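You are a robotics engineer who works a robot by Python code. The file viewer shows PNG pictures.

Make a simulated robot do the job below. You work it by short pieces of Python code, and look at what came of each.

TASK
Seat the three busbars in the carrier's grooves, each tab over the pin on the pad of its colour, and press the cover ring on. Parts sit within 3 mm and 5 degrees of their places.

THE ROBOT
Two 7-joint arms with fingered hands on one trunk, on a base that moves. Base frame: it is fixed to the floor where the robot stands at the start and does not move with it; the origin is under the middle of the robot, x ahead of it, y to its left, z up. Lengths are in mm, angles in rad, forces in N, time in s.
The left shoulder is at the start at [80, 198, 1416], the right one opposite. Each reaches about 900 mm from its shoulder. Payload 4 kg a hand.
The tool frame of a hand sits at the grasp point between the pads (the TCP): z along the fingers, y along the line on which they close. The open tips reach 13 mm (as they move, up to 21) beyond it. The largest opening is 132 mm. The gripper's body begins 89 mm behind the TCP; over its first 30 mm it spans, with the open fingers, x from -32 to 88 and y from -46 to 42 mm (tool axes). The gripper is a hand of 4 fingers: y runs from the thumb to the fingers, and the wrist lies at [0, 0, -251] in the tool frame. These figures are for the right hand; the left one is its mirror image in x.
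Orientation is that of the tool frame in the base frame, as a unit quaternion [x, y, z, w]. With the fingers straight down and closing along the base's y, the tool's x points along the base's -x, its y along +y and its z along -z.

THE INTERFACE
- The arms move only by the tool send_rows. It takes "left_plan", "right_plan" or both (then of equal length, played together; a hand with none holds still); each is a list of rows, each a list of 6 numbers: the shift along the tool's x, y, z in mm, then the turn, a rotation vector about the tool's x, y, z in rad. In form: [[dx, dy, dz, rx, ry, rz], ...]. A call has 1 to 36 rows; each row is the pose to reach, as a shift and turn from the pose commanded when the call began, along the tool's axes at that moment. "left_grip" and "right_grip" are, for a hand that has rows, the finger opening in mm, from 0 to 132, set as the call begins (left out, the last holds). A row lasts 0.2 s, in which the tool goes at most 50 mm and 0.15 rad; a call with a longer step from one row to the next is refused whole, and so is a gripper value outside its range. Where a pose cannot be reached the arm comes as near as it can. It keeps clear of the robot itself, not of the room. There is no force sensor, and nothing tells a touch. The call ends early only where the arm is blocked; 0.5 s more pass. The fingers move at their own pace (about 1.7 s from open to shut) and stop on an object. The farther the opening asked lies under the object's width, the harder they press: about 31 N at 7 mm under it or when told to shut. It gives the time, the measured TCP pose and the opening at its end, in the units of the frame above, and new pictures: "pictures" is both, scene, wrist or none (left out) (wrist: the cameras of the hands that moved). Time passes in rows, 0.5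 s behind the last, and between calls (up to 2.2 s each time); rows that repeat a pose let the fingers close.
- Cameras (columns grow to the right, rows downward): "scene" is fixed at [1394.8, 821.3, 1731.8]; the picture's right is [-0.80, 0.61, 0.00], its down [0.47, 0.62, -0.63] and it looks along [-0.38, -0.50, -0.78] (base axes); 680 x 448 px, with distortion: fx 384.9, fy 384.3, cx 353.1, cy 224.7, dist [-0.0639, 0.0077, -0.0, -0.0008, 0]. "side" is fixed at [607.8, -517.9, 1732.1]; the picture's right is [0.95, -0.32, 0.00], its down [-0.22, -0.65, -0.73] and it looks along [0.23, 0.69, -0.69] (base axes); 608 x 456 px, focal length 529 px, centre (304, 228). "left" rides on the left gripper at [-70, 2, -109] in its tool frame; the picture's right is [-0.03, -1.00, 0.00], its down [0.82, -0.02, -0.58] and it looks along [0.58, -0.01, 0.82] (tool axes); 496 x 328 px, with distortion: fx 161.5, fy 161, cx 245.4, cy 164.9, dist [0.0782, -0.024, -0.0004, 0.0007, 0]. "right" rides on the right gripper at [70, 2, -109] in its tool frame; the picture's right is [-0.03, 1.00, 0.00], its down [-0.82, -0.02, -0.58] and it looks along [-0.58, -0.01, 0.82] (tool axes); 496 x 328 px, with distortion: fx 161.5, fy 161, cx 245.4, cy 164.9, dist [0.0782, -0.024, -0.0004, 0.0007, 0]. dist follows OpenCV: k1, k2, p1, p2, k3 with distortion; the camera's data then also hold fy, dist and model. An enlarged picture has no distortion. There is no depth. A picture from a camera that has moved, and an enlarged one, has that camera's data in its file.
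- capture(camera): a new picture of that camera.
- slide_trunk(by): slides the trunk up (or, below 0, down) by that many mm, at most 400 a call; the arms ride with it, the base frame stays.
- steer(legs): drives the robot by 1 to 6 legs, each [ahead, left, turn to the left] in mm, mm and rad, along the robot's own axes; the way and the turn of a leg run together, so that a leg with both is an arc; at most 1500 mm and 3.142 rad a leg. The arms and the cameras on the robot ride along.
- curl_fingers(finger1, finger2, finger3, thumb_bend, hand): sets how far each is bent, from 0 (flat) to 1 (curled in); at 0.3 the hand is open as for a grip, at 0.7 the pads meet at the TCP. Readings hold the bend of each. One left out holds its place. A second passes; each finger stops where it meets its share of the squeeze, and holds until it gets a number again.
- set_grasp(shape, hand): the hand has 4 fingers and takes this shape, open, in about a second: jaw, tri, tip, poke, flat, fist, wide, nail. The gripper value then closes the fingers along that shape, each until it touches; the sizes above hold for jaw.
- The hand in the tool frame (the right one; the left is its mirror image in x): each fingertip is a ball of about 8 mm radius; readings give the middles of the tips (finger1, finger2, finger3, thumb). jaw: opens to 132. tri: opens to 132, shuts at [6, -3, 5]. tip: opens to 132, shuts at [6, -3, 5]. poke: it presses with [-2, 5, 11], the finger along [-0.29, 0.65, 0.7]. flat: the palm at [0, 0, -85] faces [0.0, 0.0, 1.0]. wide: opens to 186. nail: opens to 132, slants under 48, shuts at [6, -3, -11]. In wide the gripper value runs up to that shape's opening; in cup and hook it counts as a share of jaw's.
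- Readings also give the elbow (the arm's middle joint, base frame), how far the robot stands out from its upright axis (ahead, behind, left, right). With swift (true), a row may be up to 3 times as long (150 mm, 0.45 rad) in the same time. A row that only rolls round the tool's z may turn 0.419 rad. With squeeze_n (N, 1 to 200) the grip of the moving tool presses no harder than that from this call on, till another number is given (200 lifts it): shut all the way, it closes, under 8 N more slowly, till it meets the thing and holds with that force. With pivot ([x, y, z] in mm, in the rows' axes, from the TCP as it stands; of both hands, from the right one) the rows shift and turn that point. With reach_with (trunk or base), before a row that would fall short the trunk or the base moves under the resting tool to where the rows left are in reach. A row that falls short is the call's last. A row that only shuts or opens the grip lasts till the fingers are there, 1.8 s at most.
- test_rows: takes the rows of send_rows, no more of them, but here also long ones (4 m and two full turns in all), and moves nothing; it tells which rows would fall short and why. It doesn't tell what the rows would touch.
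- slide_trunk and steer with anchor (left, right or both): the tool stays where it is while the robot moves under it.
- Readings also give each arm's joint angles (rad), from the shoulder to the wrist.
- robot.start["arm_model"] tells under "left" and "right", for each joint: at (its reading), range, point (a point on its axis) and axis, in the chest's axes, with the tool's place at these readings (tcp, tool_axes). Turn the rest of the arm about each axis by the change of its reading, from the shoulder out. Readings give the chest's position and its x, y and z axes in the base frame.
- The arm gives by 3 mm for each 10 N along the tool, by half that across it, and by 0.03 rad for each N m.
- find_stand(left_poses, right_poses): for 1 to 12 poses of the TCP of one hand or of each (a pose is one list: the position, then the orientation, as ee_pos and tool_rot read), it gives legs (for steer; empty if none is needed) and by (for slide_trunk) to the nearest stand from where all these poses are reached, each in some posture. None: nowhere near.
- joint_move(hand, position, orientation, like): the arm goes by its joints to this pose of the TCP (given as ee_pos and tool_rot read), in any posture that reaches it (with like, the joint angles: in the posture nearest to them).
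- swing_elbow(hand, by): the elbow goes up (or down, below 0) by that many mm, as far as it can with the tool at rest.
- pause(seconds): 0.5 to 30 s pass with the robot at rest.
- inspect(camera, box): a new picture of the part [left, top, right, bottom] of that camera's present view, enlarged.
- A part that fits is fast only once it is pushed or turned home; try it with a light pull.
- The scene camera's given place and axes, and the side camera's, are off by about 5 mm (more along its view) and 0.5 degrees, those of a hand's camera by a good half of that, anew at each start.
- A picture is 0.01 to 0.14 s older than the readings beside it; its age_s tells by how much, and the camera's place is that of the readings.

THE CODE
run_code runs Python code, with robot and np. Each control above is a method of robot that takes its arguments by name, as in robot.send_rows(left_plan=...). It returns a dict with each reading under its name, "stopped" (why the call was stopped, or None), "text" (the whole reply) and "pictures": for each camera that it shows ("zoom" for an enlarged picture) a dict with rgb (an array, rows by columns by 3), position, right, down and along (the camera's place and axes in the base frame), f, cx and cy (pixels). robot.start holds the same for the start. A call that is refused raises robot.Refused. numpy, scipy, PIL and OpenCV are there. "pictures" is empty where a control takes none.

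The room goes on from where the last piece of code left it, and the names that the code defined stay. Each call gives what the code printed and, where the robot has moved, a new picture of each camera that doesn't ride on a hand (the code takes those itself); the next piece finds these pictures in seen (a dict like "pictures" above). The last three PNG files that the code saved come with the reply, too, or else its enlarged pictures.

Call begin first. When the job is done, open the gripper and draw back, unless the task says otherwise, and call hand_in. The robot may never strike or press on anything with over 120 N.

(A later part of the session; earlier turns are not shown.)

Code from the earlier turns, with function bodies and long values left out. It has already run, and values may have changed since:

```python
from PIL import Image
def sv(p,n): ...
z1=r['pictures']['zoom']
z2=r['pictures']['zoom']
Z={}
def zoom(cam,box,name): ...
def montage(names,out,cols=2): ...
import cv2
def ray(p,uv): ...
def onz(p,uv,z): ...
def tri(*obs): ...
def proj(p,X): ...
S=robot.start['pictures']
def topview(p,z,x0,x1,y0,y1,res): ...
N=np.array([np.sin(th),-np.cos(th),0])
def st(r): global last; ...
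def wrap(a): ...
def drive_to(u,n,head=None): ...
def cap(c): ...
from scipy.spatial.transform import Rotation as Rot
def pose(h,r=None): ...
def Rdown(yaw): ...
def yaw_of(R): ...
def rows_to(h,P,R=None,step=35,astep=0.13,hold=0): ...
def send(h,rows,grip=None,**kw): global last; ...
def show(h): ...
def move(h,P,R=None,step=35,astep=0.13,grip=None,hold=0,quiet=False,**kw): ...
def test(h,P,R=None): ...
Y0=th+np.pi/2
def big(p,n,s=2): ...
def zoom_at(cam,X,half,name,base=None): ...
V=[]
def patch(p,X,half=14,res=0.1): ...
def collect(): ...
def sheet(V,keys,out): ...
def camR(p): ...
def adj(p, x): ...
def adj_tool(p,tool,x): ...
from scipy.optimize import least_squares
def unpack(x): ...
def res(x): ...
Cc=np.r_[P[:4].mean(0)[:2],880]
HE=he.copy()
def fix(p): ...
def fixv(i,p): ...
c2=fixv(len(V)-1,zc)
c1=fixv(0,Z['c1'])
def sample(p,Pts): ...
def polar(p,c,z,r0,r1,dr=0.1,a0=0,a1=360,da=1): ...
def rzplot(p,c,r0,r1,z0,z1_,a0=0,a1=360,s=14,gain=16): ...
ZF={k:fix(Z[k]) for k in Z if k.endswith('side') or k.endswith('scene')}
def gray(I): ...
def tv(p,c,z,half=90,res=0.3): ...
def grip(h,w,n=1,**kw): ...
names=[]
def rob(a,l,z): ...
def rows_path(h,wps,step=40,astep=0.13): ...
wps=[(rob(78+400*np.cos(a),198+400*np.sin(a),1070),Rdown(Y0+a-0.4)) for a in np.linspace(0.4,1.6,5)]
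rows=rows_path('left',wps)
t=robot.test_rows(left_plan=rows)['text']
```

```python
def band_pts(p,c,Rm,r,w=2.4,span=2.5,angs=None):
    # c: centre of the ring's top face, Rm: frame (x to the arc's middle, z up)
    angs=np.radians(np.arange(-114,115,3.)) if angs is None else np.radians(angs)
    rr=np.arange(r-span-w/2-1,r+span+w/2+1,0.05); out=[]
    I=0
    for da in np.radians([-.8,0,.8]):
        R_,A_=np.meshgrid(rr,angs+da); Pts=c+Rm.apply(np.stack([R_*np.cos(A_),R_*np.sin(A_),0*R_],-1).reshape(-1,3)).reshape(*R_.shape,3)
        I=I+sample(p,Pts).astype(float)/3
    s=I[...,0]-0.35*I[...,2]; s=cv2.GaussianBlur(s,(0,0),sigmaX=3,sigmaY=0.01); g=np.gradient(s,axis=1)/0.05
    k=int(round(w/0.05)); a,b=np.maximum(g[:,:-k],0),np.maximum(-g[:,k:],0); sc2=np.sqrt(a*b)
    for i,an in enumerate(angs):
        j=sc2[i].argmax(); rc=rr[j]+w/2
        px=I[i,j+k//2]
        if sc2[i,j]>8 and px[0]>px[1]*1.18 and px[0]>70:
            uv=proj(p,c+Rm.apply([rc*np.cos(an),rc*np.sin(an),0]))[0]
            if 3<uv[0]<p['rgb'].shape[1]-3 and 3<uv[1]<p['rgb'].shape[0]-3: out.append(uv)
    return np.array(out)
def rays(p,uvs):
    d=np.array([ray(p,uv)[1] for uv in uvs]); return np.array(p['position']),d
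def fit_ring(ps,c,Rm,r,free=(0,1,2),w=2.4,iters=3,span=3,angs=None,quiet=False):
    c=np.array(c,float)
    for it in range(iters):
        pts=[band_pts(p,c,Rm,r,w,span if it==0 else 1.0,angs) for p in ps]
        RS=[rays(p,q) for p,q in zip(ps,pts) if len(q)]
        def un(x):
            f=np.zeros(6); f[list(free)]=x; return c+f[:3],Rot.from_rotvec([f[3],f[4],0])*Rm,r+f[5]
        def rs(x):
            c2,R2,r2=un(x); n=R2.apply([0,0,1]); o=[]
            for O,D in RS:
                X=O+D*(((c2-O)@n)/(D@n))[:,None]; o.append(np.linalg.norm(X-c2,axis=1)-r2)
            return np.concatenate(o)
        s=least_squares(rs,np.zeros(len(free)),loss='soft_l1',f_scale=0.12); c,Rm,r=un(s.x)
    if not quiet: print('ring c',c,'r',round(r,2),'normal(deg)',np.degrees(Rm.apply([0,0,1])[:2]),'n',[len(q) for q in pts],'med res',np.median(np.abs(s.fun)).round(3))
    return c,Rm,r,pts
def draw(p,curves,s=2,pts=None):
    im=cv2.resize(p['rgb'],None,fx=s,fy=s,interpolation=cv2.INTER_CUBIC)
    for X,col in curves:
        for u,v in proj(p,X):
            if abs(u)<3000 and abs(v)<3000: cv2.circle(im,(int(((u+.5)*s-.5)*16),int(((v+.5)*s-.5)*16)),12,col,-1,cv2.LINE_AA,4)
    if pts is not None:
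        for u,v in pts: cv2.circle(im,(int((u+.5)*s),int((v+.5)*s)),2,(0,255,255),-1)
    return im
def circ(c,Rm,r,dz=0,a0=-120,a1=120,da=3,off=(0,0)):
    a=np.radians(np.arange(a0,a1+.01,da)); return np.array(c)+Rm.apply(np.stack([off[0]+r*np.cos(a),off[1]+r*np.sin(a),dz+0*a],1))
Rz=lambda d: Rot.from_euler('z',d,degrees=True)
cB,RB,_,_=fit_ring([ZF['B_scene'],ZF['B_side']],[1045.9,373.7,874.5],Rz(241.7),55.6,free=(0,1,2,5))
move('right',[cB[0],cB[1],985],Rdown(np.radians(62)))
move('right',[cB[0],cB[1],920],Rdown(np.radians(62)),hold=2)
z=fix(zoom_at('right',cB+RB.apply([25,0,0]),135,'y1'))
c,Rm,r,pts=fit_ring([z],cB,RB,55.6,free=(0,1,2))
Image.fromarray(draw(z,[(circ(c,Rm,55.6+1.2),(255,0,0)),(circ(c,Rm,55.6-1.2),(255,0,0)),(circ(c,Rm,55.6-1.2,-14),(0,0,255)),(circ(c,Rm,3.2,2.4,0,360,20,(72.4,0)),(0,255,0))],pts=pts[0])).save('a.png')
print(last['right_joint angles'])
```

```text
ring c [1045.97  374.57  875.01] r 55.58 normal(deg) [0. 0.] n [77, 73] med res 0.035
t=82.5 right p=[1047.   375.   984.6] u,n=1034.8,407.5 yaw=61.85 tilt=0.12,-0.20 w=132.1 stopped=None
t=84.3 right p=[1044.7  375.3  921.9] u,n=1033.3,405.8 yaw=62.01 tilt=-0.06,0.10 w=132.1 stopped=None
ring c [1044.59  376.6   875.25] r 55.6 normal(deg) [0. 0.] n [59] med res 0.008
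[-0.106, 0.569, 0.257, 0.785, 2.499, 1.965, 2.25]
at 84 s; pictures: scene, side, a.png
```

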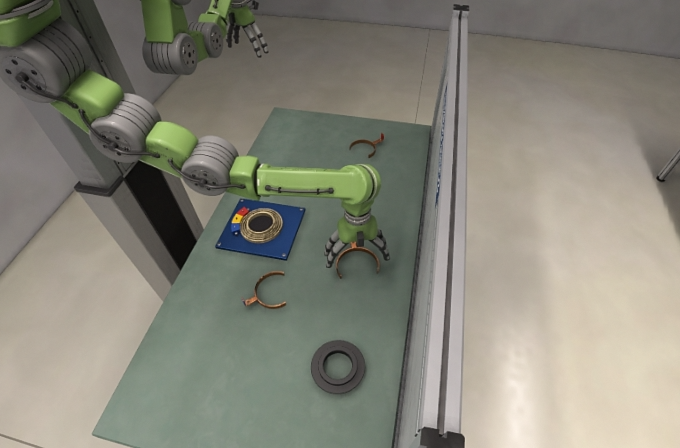

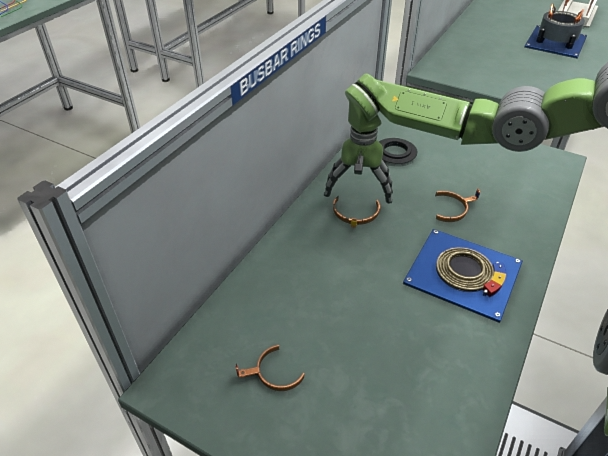

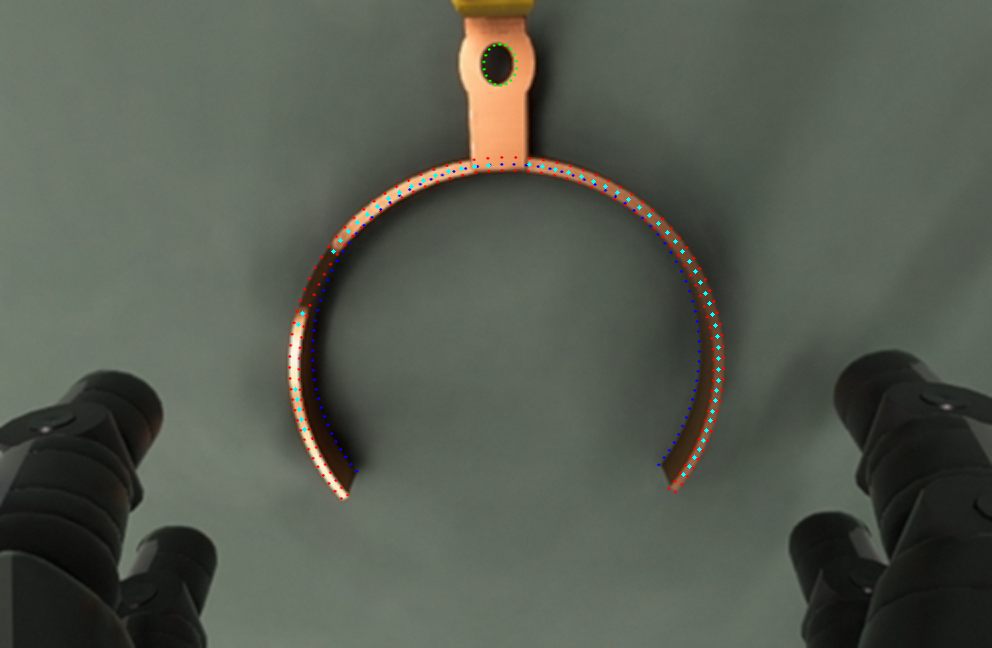

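```python
def nudge(d,rv=(0,0,0),n=1,hold=1,grip=None,h='right',quiet=False,**kw):
    # d, rv in the base frame, relative to the commanded pose
    p,R=pose(h); x=np.r_[R.inv().apply(d),R.inv().apply(np.radians(rv))]
    rows=[list(map(float,x*(k+1)/n)) for k in range(n)]; send(h,rows+[rows[-1]]*hold,grip,**kw)
    if not quiet: show(h)
def in_tool(c,Rm=None):
    p,R=pose('right'); t=R.inv().apply(c-p)
    if Rm is None: return t
    return t,R.inv()*Rm
move('right',[1045,375.8,886],Rdown(np.radians(61.8)),step=12,hold=2,grip=126)
z=fix(zoom_at('right',cB+RB.apply([25,0,0]),165,'y2'))
c,Rm,r,pts=fit_ring([z],c,RB,55.6,free=(0,1,2)); print(in_tool(c),last['right_fingertips'])
Image.fromarray(draw(z,[(circ(c,Rm,55.6+1.2),(255,0,0)),(circ(c,Rm,55.6-1.2),(255,0,0)),(circ(c,Rm,55.6-1.2,-14),(0,0,255)),(circ(c,Rm,3.2,2.4,0,360,20,(72.4,0)),(0,255,0))],pts=pts[0])).save('a.png')
```

```text
t=85.6 right p=[1044.9  375.8  886. ] u,n=1033.7,405.5 yaw=62.01 tilt=-0.06,0.10 w=124.2 stopped=None
ring c [1044.58  377.79  875.56] r 55.6 normal(deg) [0. 0.] n [64] med res 0.007
[-1.59  1.2  10.44] [[18.4, 70.4, 4.6], [-17.9, 70.4, 5.6], [-18.5, -70.8, 5.2], [18.7, -70.9, 4.6]]
at 86 s; pictures: scene, side, a.png
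```

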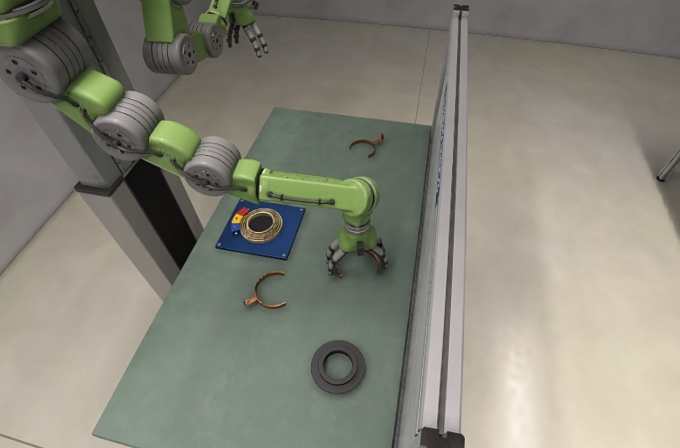

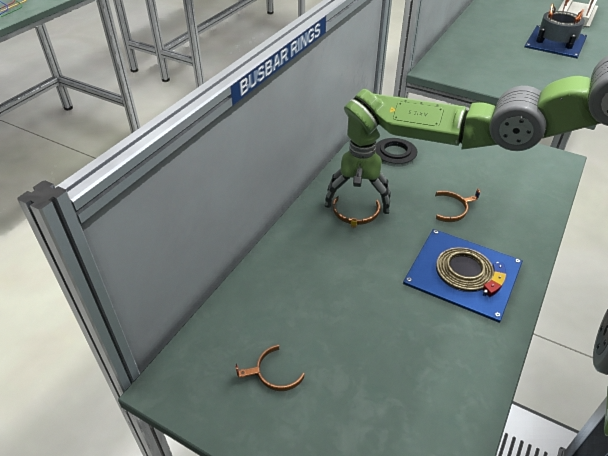

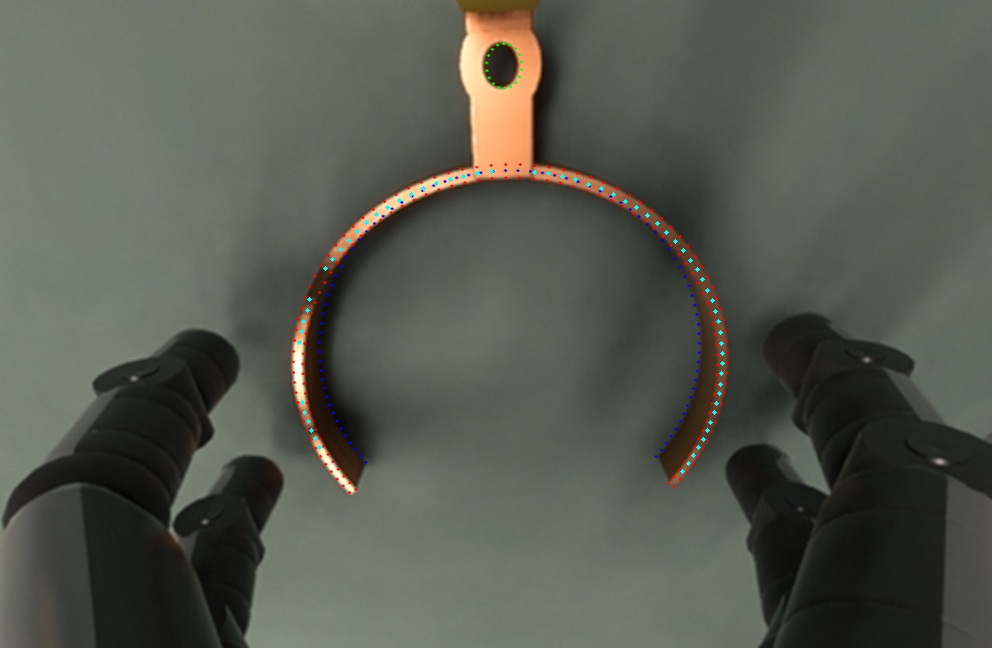

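```python
def tnudge(t,rv=(0,0,0),**kw):
    p,R=pose('right'); nudge(R.apply(t),R.apply(rv),**kw)
def ring_view(name,c,Rm,r,taba,half=175,free=(0,1,2),out='a.png',span=3,angs=None):
    z=fix(zoom_at('right',c+Rm.apply([25,0,0]),half,name))
    c,Rm,r,pts=fit_ring([z],c,Rm,r,free=free,span=span,angs=angs)
    hole=72.4*np.array([np.cos(np.radians(taba)),np.sin(np.radians(taba))])
    t,Rt=in_tool(c,Rm); print('in tool',t,'normal in tool (deg)',np.degrees(Rt.apply([0,0,-1])[:2]))
    if out: Image.fromarray(draw(z,[(circ(c,Rm,r+1.2),(255,0,0)),(circ(c,Rm,r-1.2),(255,0,0)),(circ(c,Rm,r-1.2,-14),(0,0,255)),(circ(c,Rm,3.2,2.4,0,360,20,hole),(0,255,0))],pts=pts[0])).save(out)
    return c,Rm,z
tnudge([-1.4,1.1,7.1],n=2,hold=2)
c,Rm,z=ring_view('y3',c,RB,55.6,0)
grip('right',95,squeeze_n=12); grip('right',None,3); show('right')
c,Rm,z=ring_view('y4',c,RB,55.6,0,free=(0,1,2,3,4),out='b.png')
```

```text
t=86.5 right p=[1045.9  377.6  878.2] u,n=1035.7,404.8 yaw=62.01 tilt=-0.06,0.10 w=124.3 stopped=None
ring c [1044.65  377.35  873.4 ] r 55.6 normal(deg) [0. 0.] n [62] med res 0.039
in tool [0.81 0.98 4.8 ] normal in tool (deg) [ 0.06 -0.1 ]
right w 105.9 bend [0.39, 0.4, 0.38, 0.37] tips [[17.9, 58.9, 6.3], [-17.2, 57.9, 5.7], [-18.4, -60.1, 4.7], [19.2, -60.8, 6.6]]
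right w 105.1 bend [0.39, 0.4, 0.38, 0.37] tips [[17.9, 58.9, 6.3], [-17.2, 57.9, 5.7], [-18.4, -60.1, 4.7], [19.2, -60.8, 6.6]]
t=88.4 right p=[1045.9  377.6  878. ] u,n=1035.7,404.8 yaw=62.01 tilt=-0.06,0.10 w=105.1 stopped=None
ring c [1046.54  376.17  873.56] r 55.6 normal(deg) [0.04 0.05] n [55] med res 0.037
in tool [ 0.96 -1.24  4.44] normal in tool (deg) [ 0.13 -0.09]
at 88 s; pictures: scene, side, a.png, b.png
```

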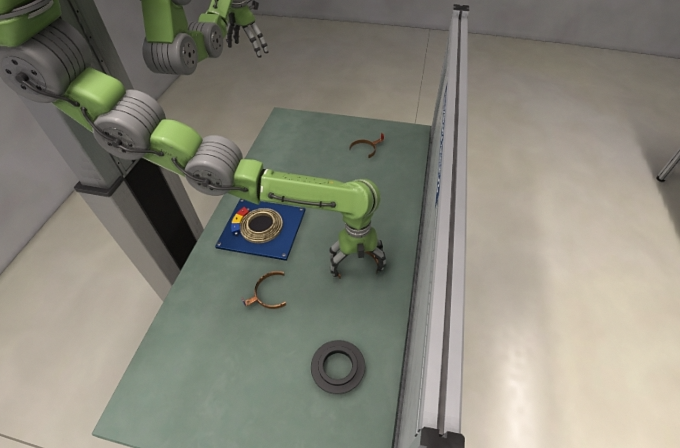

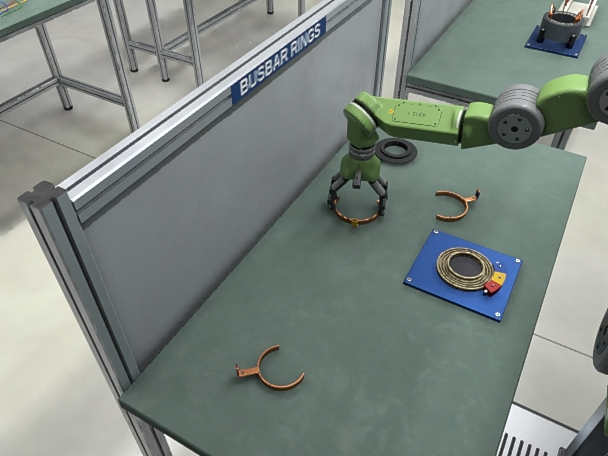

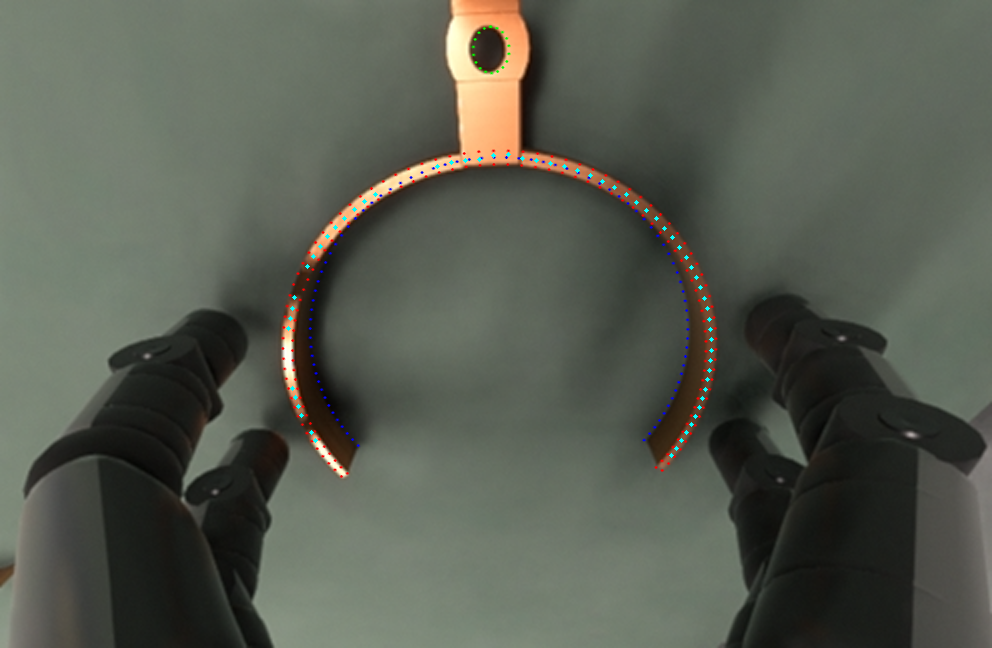

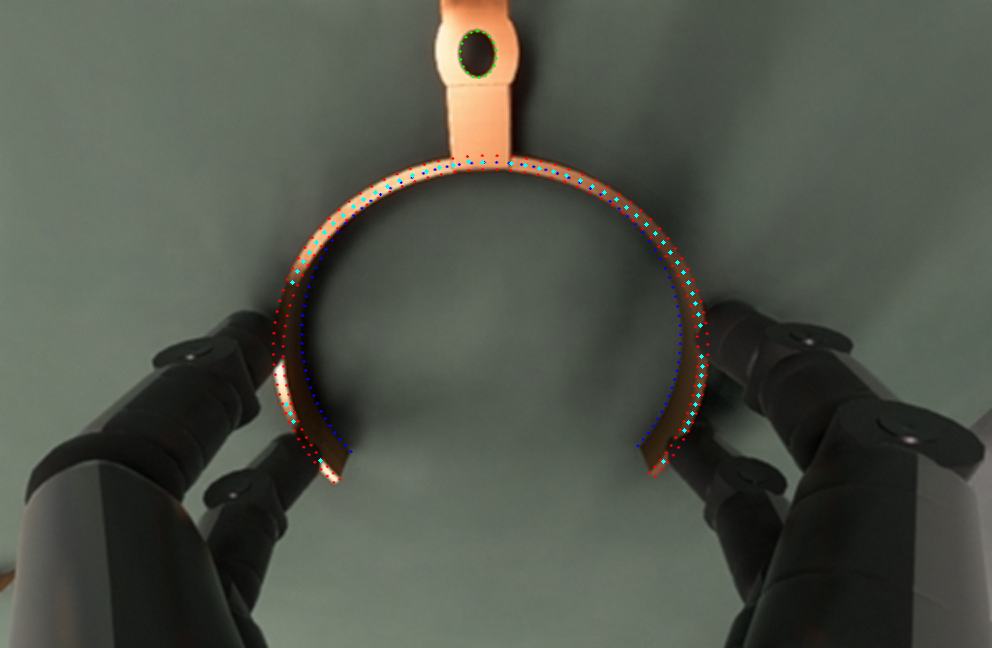

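```python
for n in ['y1','y2','y3','y4']: print(n,Z[n]['rgb'].shape,Z[n]['f'],Z[n]['cx'],Z[n]['cy'],Z[n].get('fy'))
for box in [[80,0,410,218],[73,0,423,231],[110,10,380,188],[124,20,372,184],[93,10,403,215],[62,0,434,246]]:
    z=fix(zoom('right',box,'t')); print(box,z['rgb'].shape,z['f'],z['cx'],z['cy']); cc,RR,_,_=fit_ring([z],c,RB,55.6,free=(0,1,2))
z=fix(cap('right')); fit_ring([z],c,RB,55.6,free=(0,1,2));
```

```text
y1 (324, 496, 3) 304.4 248.9 263.6 None
y2 (324, 496, 3) 247.7 250.3 228.2 None
y3 (324, 496, 3) 234.6 247.6 214.9 None
y4 (324, 496, 3) 234.8 247.6 217.7 None
[80, 0, 410, 218] (324, 496, 3) 249.6 248.9 242.5
ring c [1046.5   376.19  873.56] r 55.6 normal(deg) [0. 0.] n [56] med res 0.041
[73, 0, 423, 231] (324, 496, 3) 235.4 245.0 228.7
ring c [1046.55  376.19  873.6 ] r 55.6 normal(deg) [0. 0.] n [54] med res 0.025
[110, 10, 380, 188] (324, 496, 3) 306.1 248.9 280.4
ring c [1046.47  376.25  873.62] r 55.6 normal(deg) [0. 0.] n [53] med res 0.009
[124, 20, 372, 184] (324, 496, 3) 331.2 243.4 284.9
ring c [1046.51  376.22  873.7 ] r 55.6 normal(deg) [0. 0.] n [52] med res 0.043
[93, 10, 403, 215] (324, 496, 3) 264.7 244.4 242.5
ring c [1046.5   376.21  873.62] r 55.6 normal(deg) [0. 0.] n [56] med res 0.012
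[62, 0, 434, 246] (324, 496, 3) 221.1 245.0 214.8
ring c [1046.49  376.18  873.57] r 55.6 normal(deg) [0. 0.] n [56] med res 0.027
ring c [1046.6   376.08  873.52] r 55.6 normal(deg) [0. 0.] n [53] med res 0.048
at 88 s; pictures: 166_zoom.png, 167_zoom.png, 168_zoom.png
```

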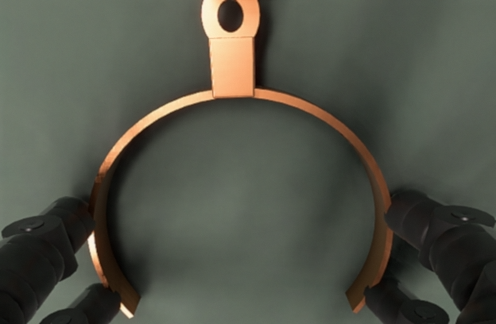

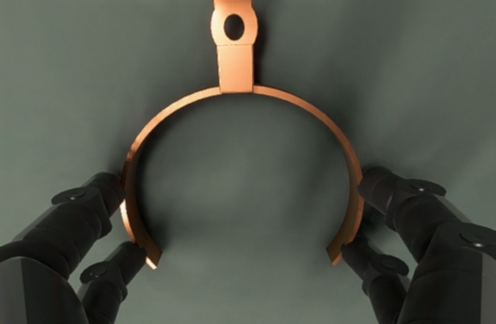

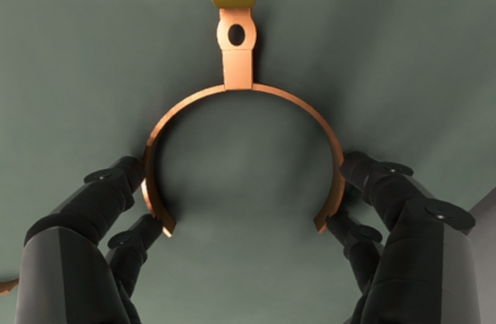

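```python
tB,RtB=in_tool(c,RB)
def held(t,Rt):
    p,R=pose('right'); return p+R.apply(t),R*Rt
nudge([0,0,6],n=2,hold=2)
c,Rm,z=ring_view('y5',*held(tB,RtB),55.6,0,free=(0,1,2,3,4),out='a.png')
print(last['right_fingertips'])
```

```text
t=89.5 right p=[1045.   378.8  885.7] u,n=1035.8,403.3 yaw=62.01 tilt=-0.06,0.10 w=105.2 stopped=None
ring c [1045.67  375.41  880.97] r 55.6 normal(deg) [-0.14 -0.22] n [55] med res 0.045
in tool [ 2.68 -2.19  4.72] normal in tool (deg) [-0.21 -0.12]
[[17.9, 58.9, 6.3], [-17.2, 57.9, 5.7], [-18.4, -60.1, 4.7], [19.2, -60.8, 6.6]]
at 90 s; pictures: scene, side, a.png
```

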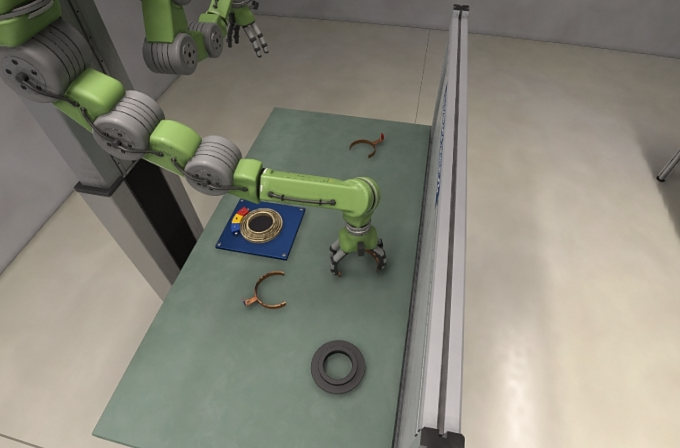

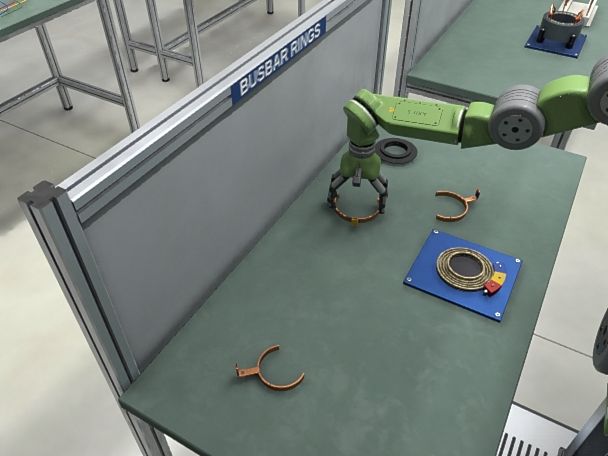

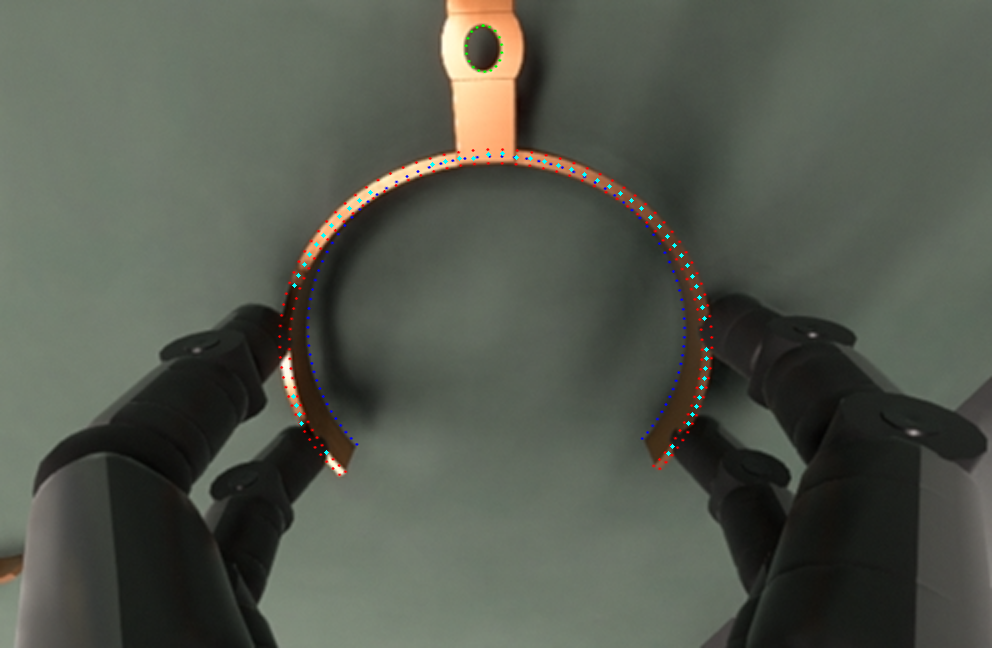

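```python
r=robot.inspect(camera='right',box=[73,0,423,231]); print(list(r.keys())); print(r['text'][:600])
def mount(p,tool):
    P_,R_=tool; return R_.inv().apply(np.array(p['position'])-P_), R_.inv().as_matrix()@camR(p)
np.set_printoptions(precision=3,suppress=True,linewidth=160)
for n in ['c1','y1','y2','y3','y4','y5']: m=mount(Z[n],Z[n]['tool']); print(n,m[0],m[1].T.ravel())
np.set_printoptions(precision=2,suppress=True,linewidth=160)
```

```text
['stopped', 'text', '1.46 times; it has an f, cx and cy of its own', 'pictures']
1.46 times; it has an f, cx and cy of its own
c1 [  71.036    1.457 -108.95 ] [-0.027  1.    -0.    -0.816 -0.023 -0.578 -0.578 -0.015  0.816]
y1 [  69.469    0.911 -108.77 ] [-0.027  1.     0.002 -0.816 -0.021 -0.578 -0.577 -0.017  0.816]
y2 [  67.773    1.135 -110.268] [-0.027  1.     0.002 -0.817 -0.021 -0.576 -0.576 -0.017  0.817]
y3 [  69.097    2.128 -108.768] [-0.027  1.     0.001 -0.817 -0.022 -0.576 -0.576 -0.016  0.817]
y4 [  69.009    2.176 -108.868] [-0.028  1.     0.001 -0.817 -0.022 -0.576 -0.575 -0.016  0.818]
y5 [  70.952    1.142 -108.471] [-0.027  1.     0.    -0.816 -0.022 -0.577 -0.577 -0.016  0.816]
at 90 s; pictures: 174_zoom.png
```

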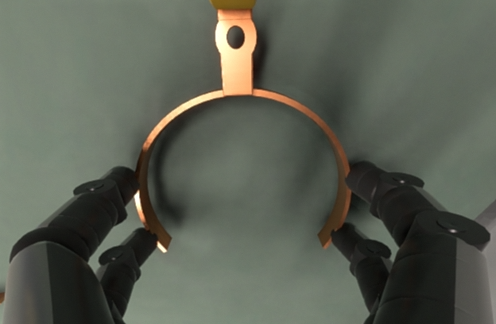

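```python
ms=[mount(v['base'],v['tool']) for v in V]+[mount(Z[n],Z[n]['tool']) for n in ['y1','y2','y3','y5']]+[mount(S['right'],pose('right',robot.start))]
MP=np.mean([m[0] for m in ms],0); MR=Rot.from_matrix(np.array([m[1] for m in ms])).mean().as_matrix(); print(MP,np.std([m[0] for m in ms],0))
def fixr(p):
    # rigid mount on the last read tool pose: in_tool() of anything measured with it is free of reading noise
    P_,R_=pose('right'); q=dict(p); q['position']=P_+R_.apply(MP); q['right'],q['down'],q['along']=(R_.as_matrix()@MR).T
    return adj(q,HE)
def ring_view(name,c,Rm,r,taba,half=175,free=(0,1,2),out='a.png',span=3,angs=None):
    z=fixr(zoom_at('right',c+Rm.apply([25,0,0]),half,name))
    c,Rm,r,pts=fit_ring([z],c,Rm,r,free=free,span=span,angs=angs)
    hole=72.4*np.array([np.cos(np.radians(taba)),np.sin(np.radians(taba))])
    t,Rt=in_tool(c,Rm); print('in tool',t,'normal in tool (deg)',np.degrees(Rt.apply([0,0,-1])[:2]))
    if out: Image.fromarray(draw(z,[(circ(c,Rm,r+1.2),(255,0,0)),(circ(c,Rm,r-1.2),(255,0,0)),(circ(c,Rm,r-1.2,-14),(0,0,255)),(circ(c,Rm,3.2,2.4,0,360,20,hole),(0,255,0))],pts=pts[0])).save(out)
    return c,Rm,z
c,Rm,z=ring_view('y5',*held(tB,RtB),55.6,0,free=(0,1,2,3,4),out=None); tB,RtB=in_tool(c,Rm)
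p,R=pose('right'); move('right',[p[0],p[1],940],Rdown(np.radians(62)),step=15)
YC=np.radians(131.9)
move('right',[Cc[0],Cc[1],940],Rdown(YC),step=25,astep=0.1,hold=1)
move('right',[Cc[0],Cc[1],915],Rdown(YC),step=12,hold=2)
c,Rm,z=ring_view('y6',*held(tB,RtB),55.6,0,free=(0,1,2,3,4),half=150)
big(z,'b.png'); print(last['right_joint angles'])
```

```text
[  69.69    1.48 -108.78] [0.9  0.56 0.71]
ring c [1045.93  376.7   881.23] r 55.6 normal(deg) [-0.11 -0.21] n [53] med res 0.05
in tool [ 1.42 -1.81  4.47] normal in tool (deg) [-0.18 -0.1 ]
t=90.7 right p=[1044.8  377.2  939.6] u,n=1034.6,404.4 yaw=62.01 tilt=-0.06,0.10 w=105.2 stopped=None
t=94.0 right p=[1184.6  104.6  941.5] u,n=960.2,701.6 yaw=131.84 tilt=0.16,-0.20 w=105.2 stopped=None
t=95.6 right p=[1185.3  102.2  913.5] u,n=959.2,703.8 yaw=131.84 tilt=-0.26,-0.01 w=104.6 stopped=None
ring c [1187.26  101.97  906.77] r 55.6 normal(deg) [-3.16 -1.36] n [56] med res 0.116
in tool [ 1.5  -1.33  6.72] normal in tool (deg) [ 1.26 -3.46]
[-0.501, -0.565, 0.731, 1.639, 2.327, 2.26, 1.253]
at 96 s; pictures: scene, side, a.png, b.png
```

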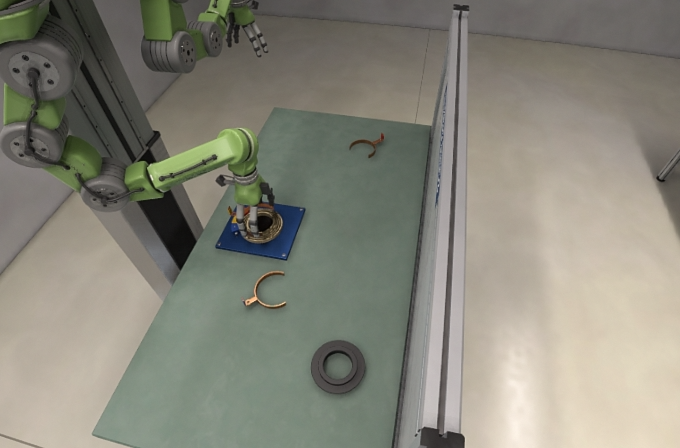

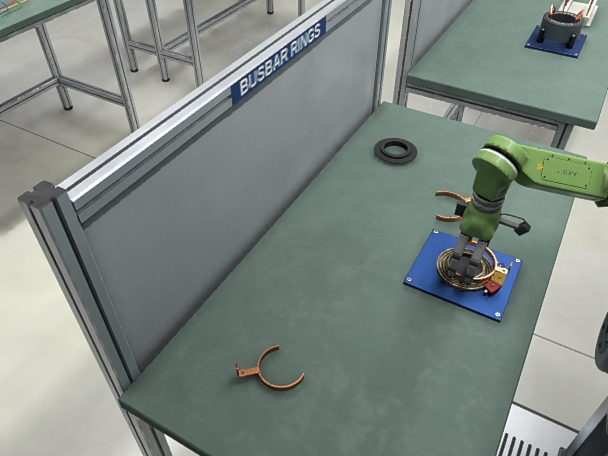

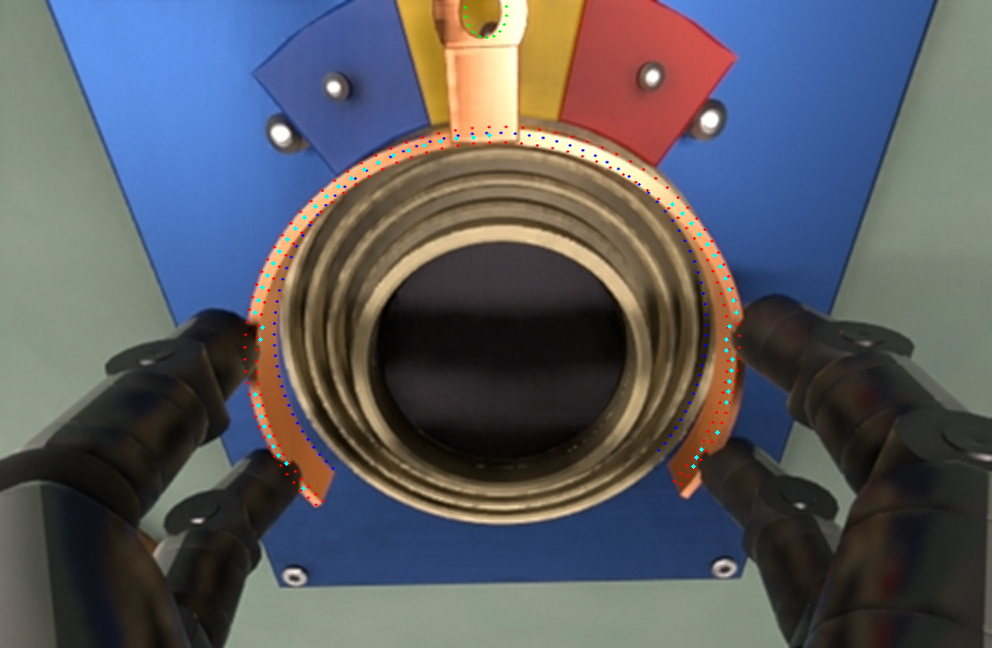

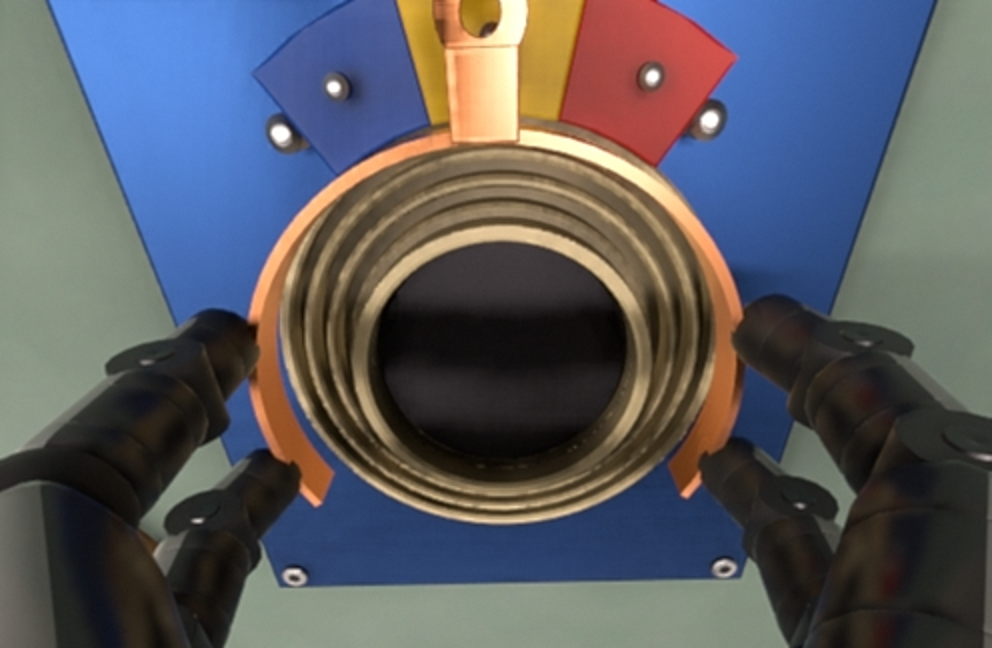

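```python
def arc(r,z,a0,a1,da=3,off=(0,0)):
    a=np.radians(np.arange(a0,a1+.01,da)); X=np.stack([off[0]+r*np.cos(a),off[1]+r*np.sin(a),z+0*a],1); T=np.stack([-np.sin(a),np.cos(a),0*a],1); return X,T
def seg(A,B,n=6):
    A=np.array(A,float);B=np.array(B,float); s=np.linspace(0,1,n)[:,None]; return A+(B-A)*s,np.tile((B-A)/np.linalg.norm(B-A),(n,1))
def cat(*L): return np.vstack([l[0] for l in L]),np.vstack([l[1] for l in L])
def edge_search(p,Xw,Tw,win):
    uv=proj(p,Xw); t=proj(p,Xw+0.2*Tw)-uv; t/=np.linalg.norm(t,axis=1)[:,None]; n=np.stack([t[:,1],-t[:,0]],1)
    s=np.arange(-win-2,win+2.01,0.125); I=0; img=np.sqrt(p['rgb'].astype(np.float32)+8)*16
    for k in(-1.5,0,1.5):
        Q=(uv[:,None]+n[:,None]*s[None,:,None]+k*t[:,None]).astype(np.float32); I=I+cv2.remap(img,Q[...,0],Q[...,1],cv2.INTER_CUBIC)/3
    from scipy.ndimage import gaussian_filter1d
    g=np.linalg.norm(gaussian_filter1d(I,4,axis=1,order=1),axis=2)*8
    gw=g*np.exp(-0.5*(s/(win*0.9))**2); gw[:,np.abs(s)>win]=0
    loc=(g>=np.roll(g,1,1))&(g>=np.roll(g,-1,1)); gw=gw*loc
    j=gw.argmax(1); m=gw[np.arange(len(j)),j]; H,W=p['rgb'].shape[:2]
    ok=(m>7)&(uv[:,0]>4)&(uv[:,0]<W-4)&(uv[:,1]>4)&(uv[:,1]<H-4)
    return uv+n*s[j][:,None],n,ok
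def fit_model(ps,models,c,Rm,free=(0,1,2,3,4,5),wins=(4,2.5,1.5,1.5),label='',quiet=False):
    c=np.array(c,float)
    for win in wins:
        D=[]
        for p,(X,T) in zip(ps,models):
            q,n,ok=edge_search(p,c+Rm.apply(X),Rm.apply(T),win); D.append((p,X[ok],q[ok],n[ok]))
        def un(x):
            f=np.zeros(6); f[list(free)]=x; return c+f[:3],Rot.from_rotvec(f[3:]/57.3)*Rm
        def rs(x):
            c2,R2=un(x); return np.concatenate([((proj(p,c2+R2.apply(X))-q)*n).sum(1) for p,X,q,n in D if len(X)])
        s=least_squares(rs,np.zeros(len(free)),loss='cauchy',f_scale=max(0.3,win/5)); c,Rm=un(s.x)
    if not quiet:
        v=Rm.apply([1,0,0]); print(label,'c',c,'az %.2f'%np.degrees(np.arctan2(v[1],v[0])),'normal',np.degrees(Rm.apply([0,0,1])[:2]),'n',[len(d[1]) for d in D],'of',[len(m[0]) for m in models],'med px %.2f'%np.median(np.abs(s.fun)),'inl %.2f'%np.mean(np.abs(s.fun)<.6))
    return c,Rm
def rotm(M,deg): return Rz(deg).apply(M[0]),Rz(deg).apply(M[1])
def ring_model(r,taba):
    # as seen from the hand camera
    a=np.arange(-118,119,3.); keep=np.abs(a-taba)>11; out=[]
    X,T=arc(r+1.2,0,-118,118); k=keep&~((np.abs(a)>66)&(np.abs(a)<82))&~((np.abs(a)>99)&(np.abs(a)<113)); out.append((X[k],T[k]))
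    X,T=arc(r-1.2,-14,-118,118); k=np.abs(a)>62; out.append((X[k],T[k]))
    X,T=arc(r-1.2,0,-118,118); k=keep; out.append((X[k],T[k]))
    for sg in(-1,1):
        d=np.array([np.cos(np.radians(120)),sg*np.sin(np.radians(120)),0]); out.append(seg(d*(r-1.2)+[0,0,-2],d*(r-1.2)+[0,0,-12],4))
        out.append(rotm(seg([r+2,sg*5.95,2.4],[65,sg*5.95,2.4],6),taba))
    out.append(rotm(arc(3.2,2.4,0,340,20,(72.4,0)),taba))
    return cat(*out)
RC=Rz(-48.1); CC=np.array([Cc[0],Cc[1],883.])
def ov(p,items,out,s=2):
    Image.fromarray(draw(p,[(c_+R_.apply(M[0]),col) for c_,R_,M,col in items],s=s)).save(out)
mB=ring_model(55.6,0)
c,Rm=fit_model([z],[mB],*held(tB,RtB),label='ring'); t,Rt=in_tool(c,Rm); print(t,np.degrees(Rt.apply([0,0,-1])[:2]))
ov(z,[(c,Rm,mB,(0,255,0))],'a.png')
# pad geometry from earlier views
def tvc(p,z,x0=35,x1=100,y0=-65,y1=65,res=.1):
    xs=np.arange(x0,x1,res);ys=np.arange(y0,y1,res); Yg,Xg=np.meshgrid(ys,xs); return sample(p,np.stack([CC[0]+0*Xg,CC[1]+0*Xg,z+0*Xg],-1)+RC.apply(np.stack([Xg,Yg,0*Xg],-1).reshape(-1,3)).reshape(*Xg.shape,3))
Image.fromarray(np.vstack([tvc(fix(z1),889)//2+tvc(fix(z2),889)//2,tvc(fixv(4,V[4]['base']),889)])).save('b.png')
```

```text
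ring c [1187.4   102.27  909.3 ] az -47.98 normal [ 0.53 -0.45] n [184] of [198] med px 0.13 inl 0.85
[ 1.36 -1.62  4.19] [-0.53 -0.1 ]
at 96 s; pictures: a.png, b.png
```

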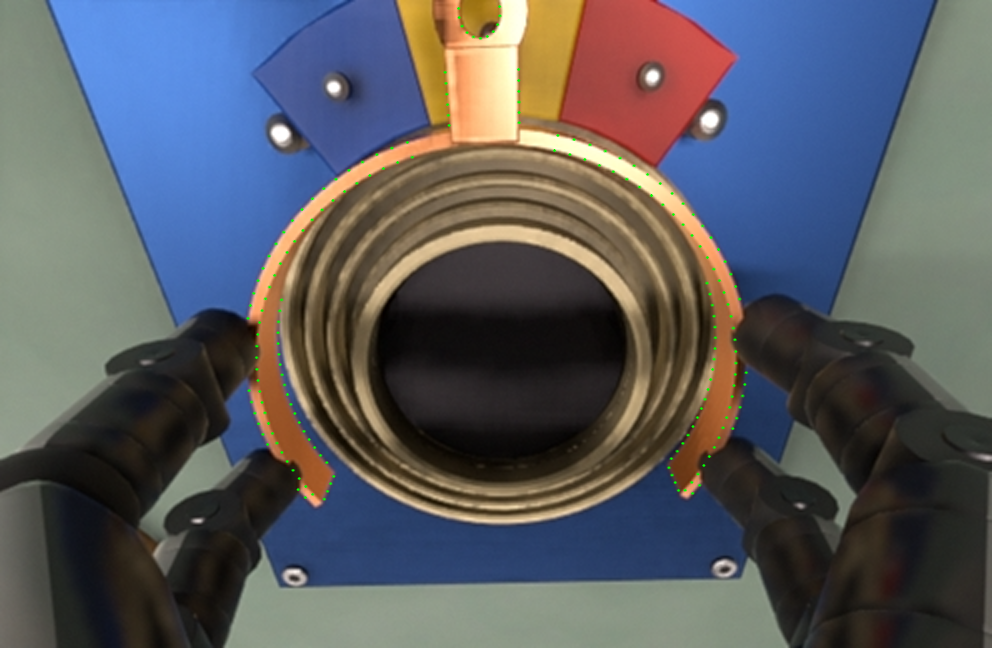

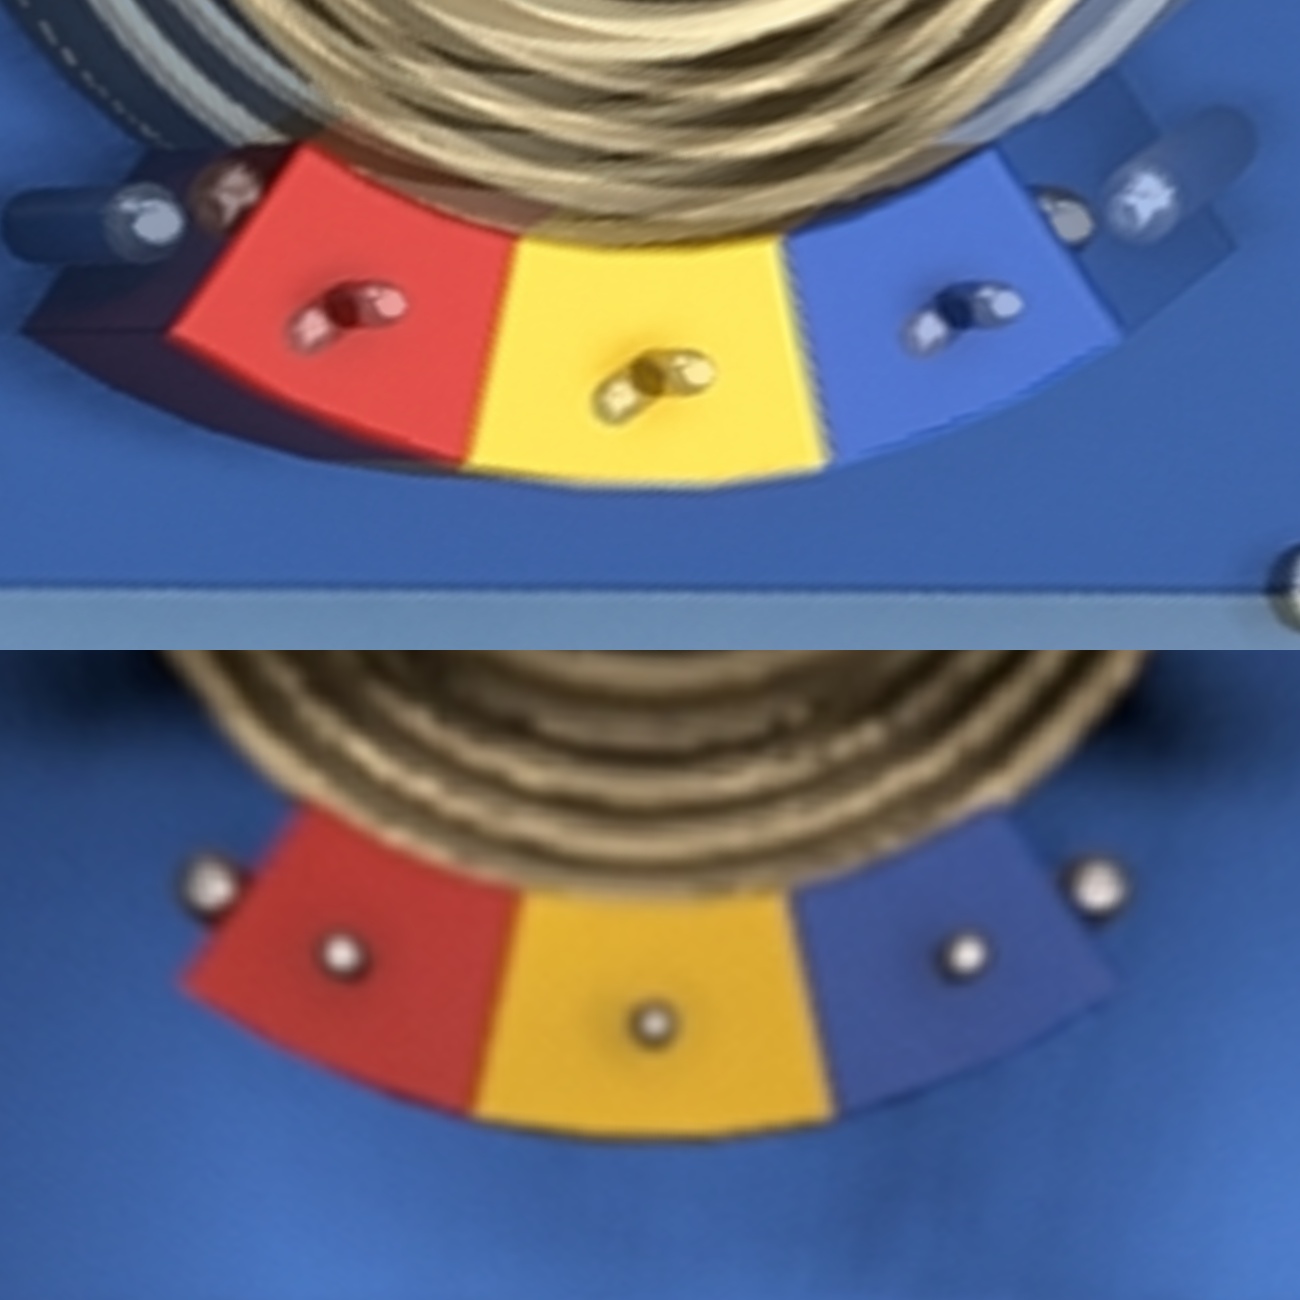

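```python
def car_model(skip=()):
    L=[arc(35.6,7.7,-75,75,4),arc(60.6,-1,135,225,3),arc(39.2,8.7,140,220,5)]
    for a in(-37.5,-12.5,12.5,37.5): L.append(rotm(seg([64,0,6],[81,0,6],7),a))
    for a in(-25,0,25):
        if a not in skip: L.append(rotm(arc(2.45,7.5,0,330,30,(72.4,0)),a))
    for sg in(-1,1): L.append(arc(2.5,-8.8,0,330,30,(-84.4,sg*94.3)))
    return cat(*L)
# check the carrier model on the calibrated views first
for i,p in [(0,c1),(4,fixv(4,V[4]['base'])),(5,fixv(5,V[5]['base']))]: fit_model([p],[car_model()],CC,RC,label=f'view{i}',wins=(2,1.5,1))
def align(name,mR,taba,half=150,out='a.png',freeC=(0,1,2,3,4,5),xoff=28):
    global tH,RtH
    c0,R0=held(tH,RtH)
    z=fixr(zoom_at('right',c0+R0.apply([xoff,0,0]),half,name))
    c,Rm=fit_model([z],[mR],c0,R0,label='ring'); tH,RtH=in_tool(c,Rm); print('  in tool',tH,np.degrees(RtH.apply([0,0,-1])[:2]))
    mC=car_model((taba,))
    cc,Rc=fit_model([z],[mC],CC,RC,free=(0,1,2,5),wins=(7,5,3,2),quiet=True)
    cc,Rc=fit_model([z],[mC],cc,Rc,free=freeC,wins=(2,1.5,1.2),label='carrier')
    d=Rc.inv().apply(c+Rm.apply([0,0,-14])-cc); rv=np.degrees((Rc.inv()*Rm).as_rotvec())
    print('  ring bottom vs groove mouth (carrier axes)',d,'rot deg',rv)
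    ov(z,[(c,Rm,mR,(0,255,0)),(cc,Rc,mC,(255,0,255))],out)
    return d,rv
tH,RtH=t,Rt
d,rv=align('y7',mB,0)
```

```text
view0 c [1185.56  103.42  882.04] az -54.82 normal [-0.1 -0.2] n [86] of [174] med px 0.12 inl 1.00
view4 c [1185.7   104.2   881.62] az -48.31 normal [ 0.35 -0.19] n [138] of [174] med px 0.15 inl 0.89
view5 c [1186.09  103.68  882.23] az -48.12 normal [-0.72 -0.76] n [146] of [174] med px 0.12 inl 0.95
ring c [1187.39  102.27  909.2 ] az -47.98 normal [ 0.55 -0.41] n [187] of [198] med px 0.14 inl 0.74
  in tool [ 1.36 -1.62  4.29] [-0.51 -0.06]
carrier c [1184.54  103.43  881.31] az -48.10 normal [ 0.05 -0.02] n [123] of [162] med px 0.10 inl 0.83
  ring bottom vs groove mouth (carrier axes) [ 2.6   1.3  13.89] rot deg [-0.11  0.63  0.11]
at 96 s; pictures: a.png
```

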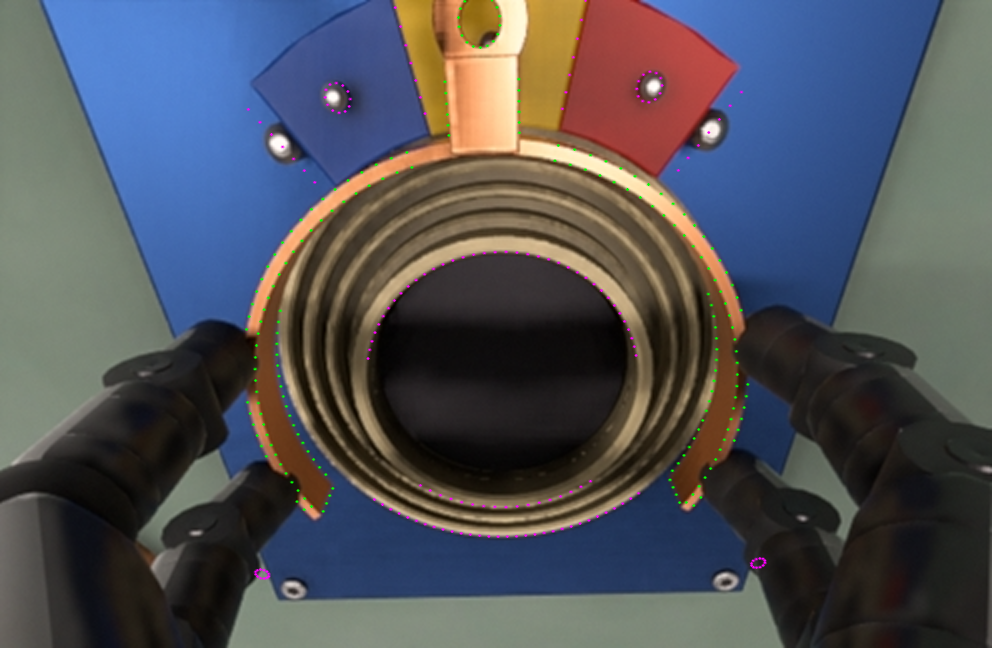

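```python
def car_model(skip=()):
    L=[arc(35.6,7.7,-75,75,4),arc(60.6,-1,135,225,3),arc(39.2,8.7,140,220,5)]
    for a in(-34.7,-12.5,12.5,34.7): L.append(rotm(seg([64,0,6],[81,0,6],7),a))
    for a in(-25,0,25):
        if a not in skip: L.append(rotm(arc(2.45,7.5,0,330,30,(72.4,0)),a))
    for sg in(-1,1): L.append(arc(2.5,-8.8,0,330,30,(-94.3,sg*84.4)))
    return cat(*L)
for i,p in [(0,c1),(4,fixv(4,V[4]['base'])),(5,fixv(5,V[5]['base'])),(10,c2)]: fit_model([p],[car_model()],CC,RC,label=f'view{i}',wins=(2,1.5,1),free=(0,1,2))
d,rv=align('y7',mB,0)
```

```text
view0 c [1185.62  103.42  882.17] az -48.10 normal [0. 0.] n [92] of [174] med px 0.12 inl 0.98
view4 c [1185.81  103.75  882.45] az -48.10 normal [0. 0.] n [159] of [174] med px 0.18 inl 0.82
view5 c [1186.    103.63  882.13] az -48.10 normal [0. 0.] n [168] of [174] med px 0.13 inl 0.90
view10 c [1185.61  103.4   882.06] az -48.10 normal [0. 0.] n [139] of [174] med px 0.12 inl 0.91
ring c [1187.38  102.27  909.2 ] az -47.98 normal [ 0.54 -0.45] n [188] of [198] med px 0.13 inl 0.71
  in tool [ 1.35 -1.61  4.29] [-0.53 -0.09]
carrier c [1184.68  103.31  881.88] az -48.05 normal [-0.21  0.32] n [146] of [162] med px 0.18 inl 0.80
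  ring bottom vs groove mouth (carrier axes) [ 2.5   1.27 13.31] rot deg [-0.05  1.07  0.07]
at 96 s; pictures: a.png
```

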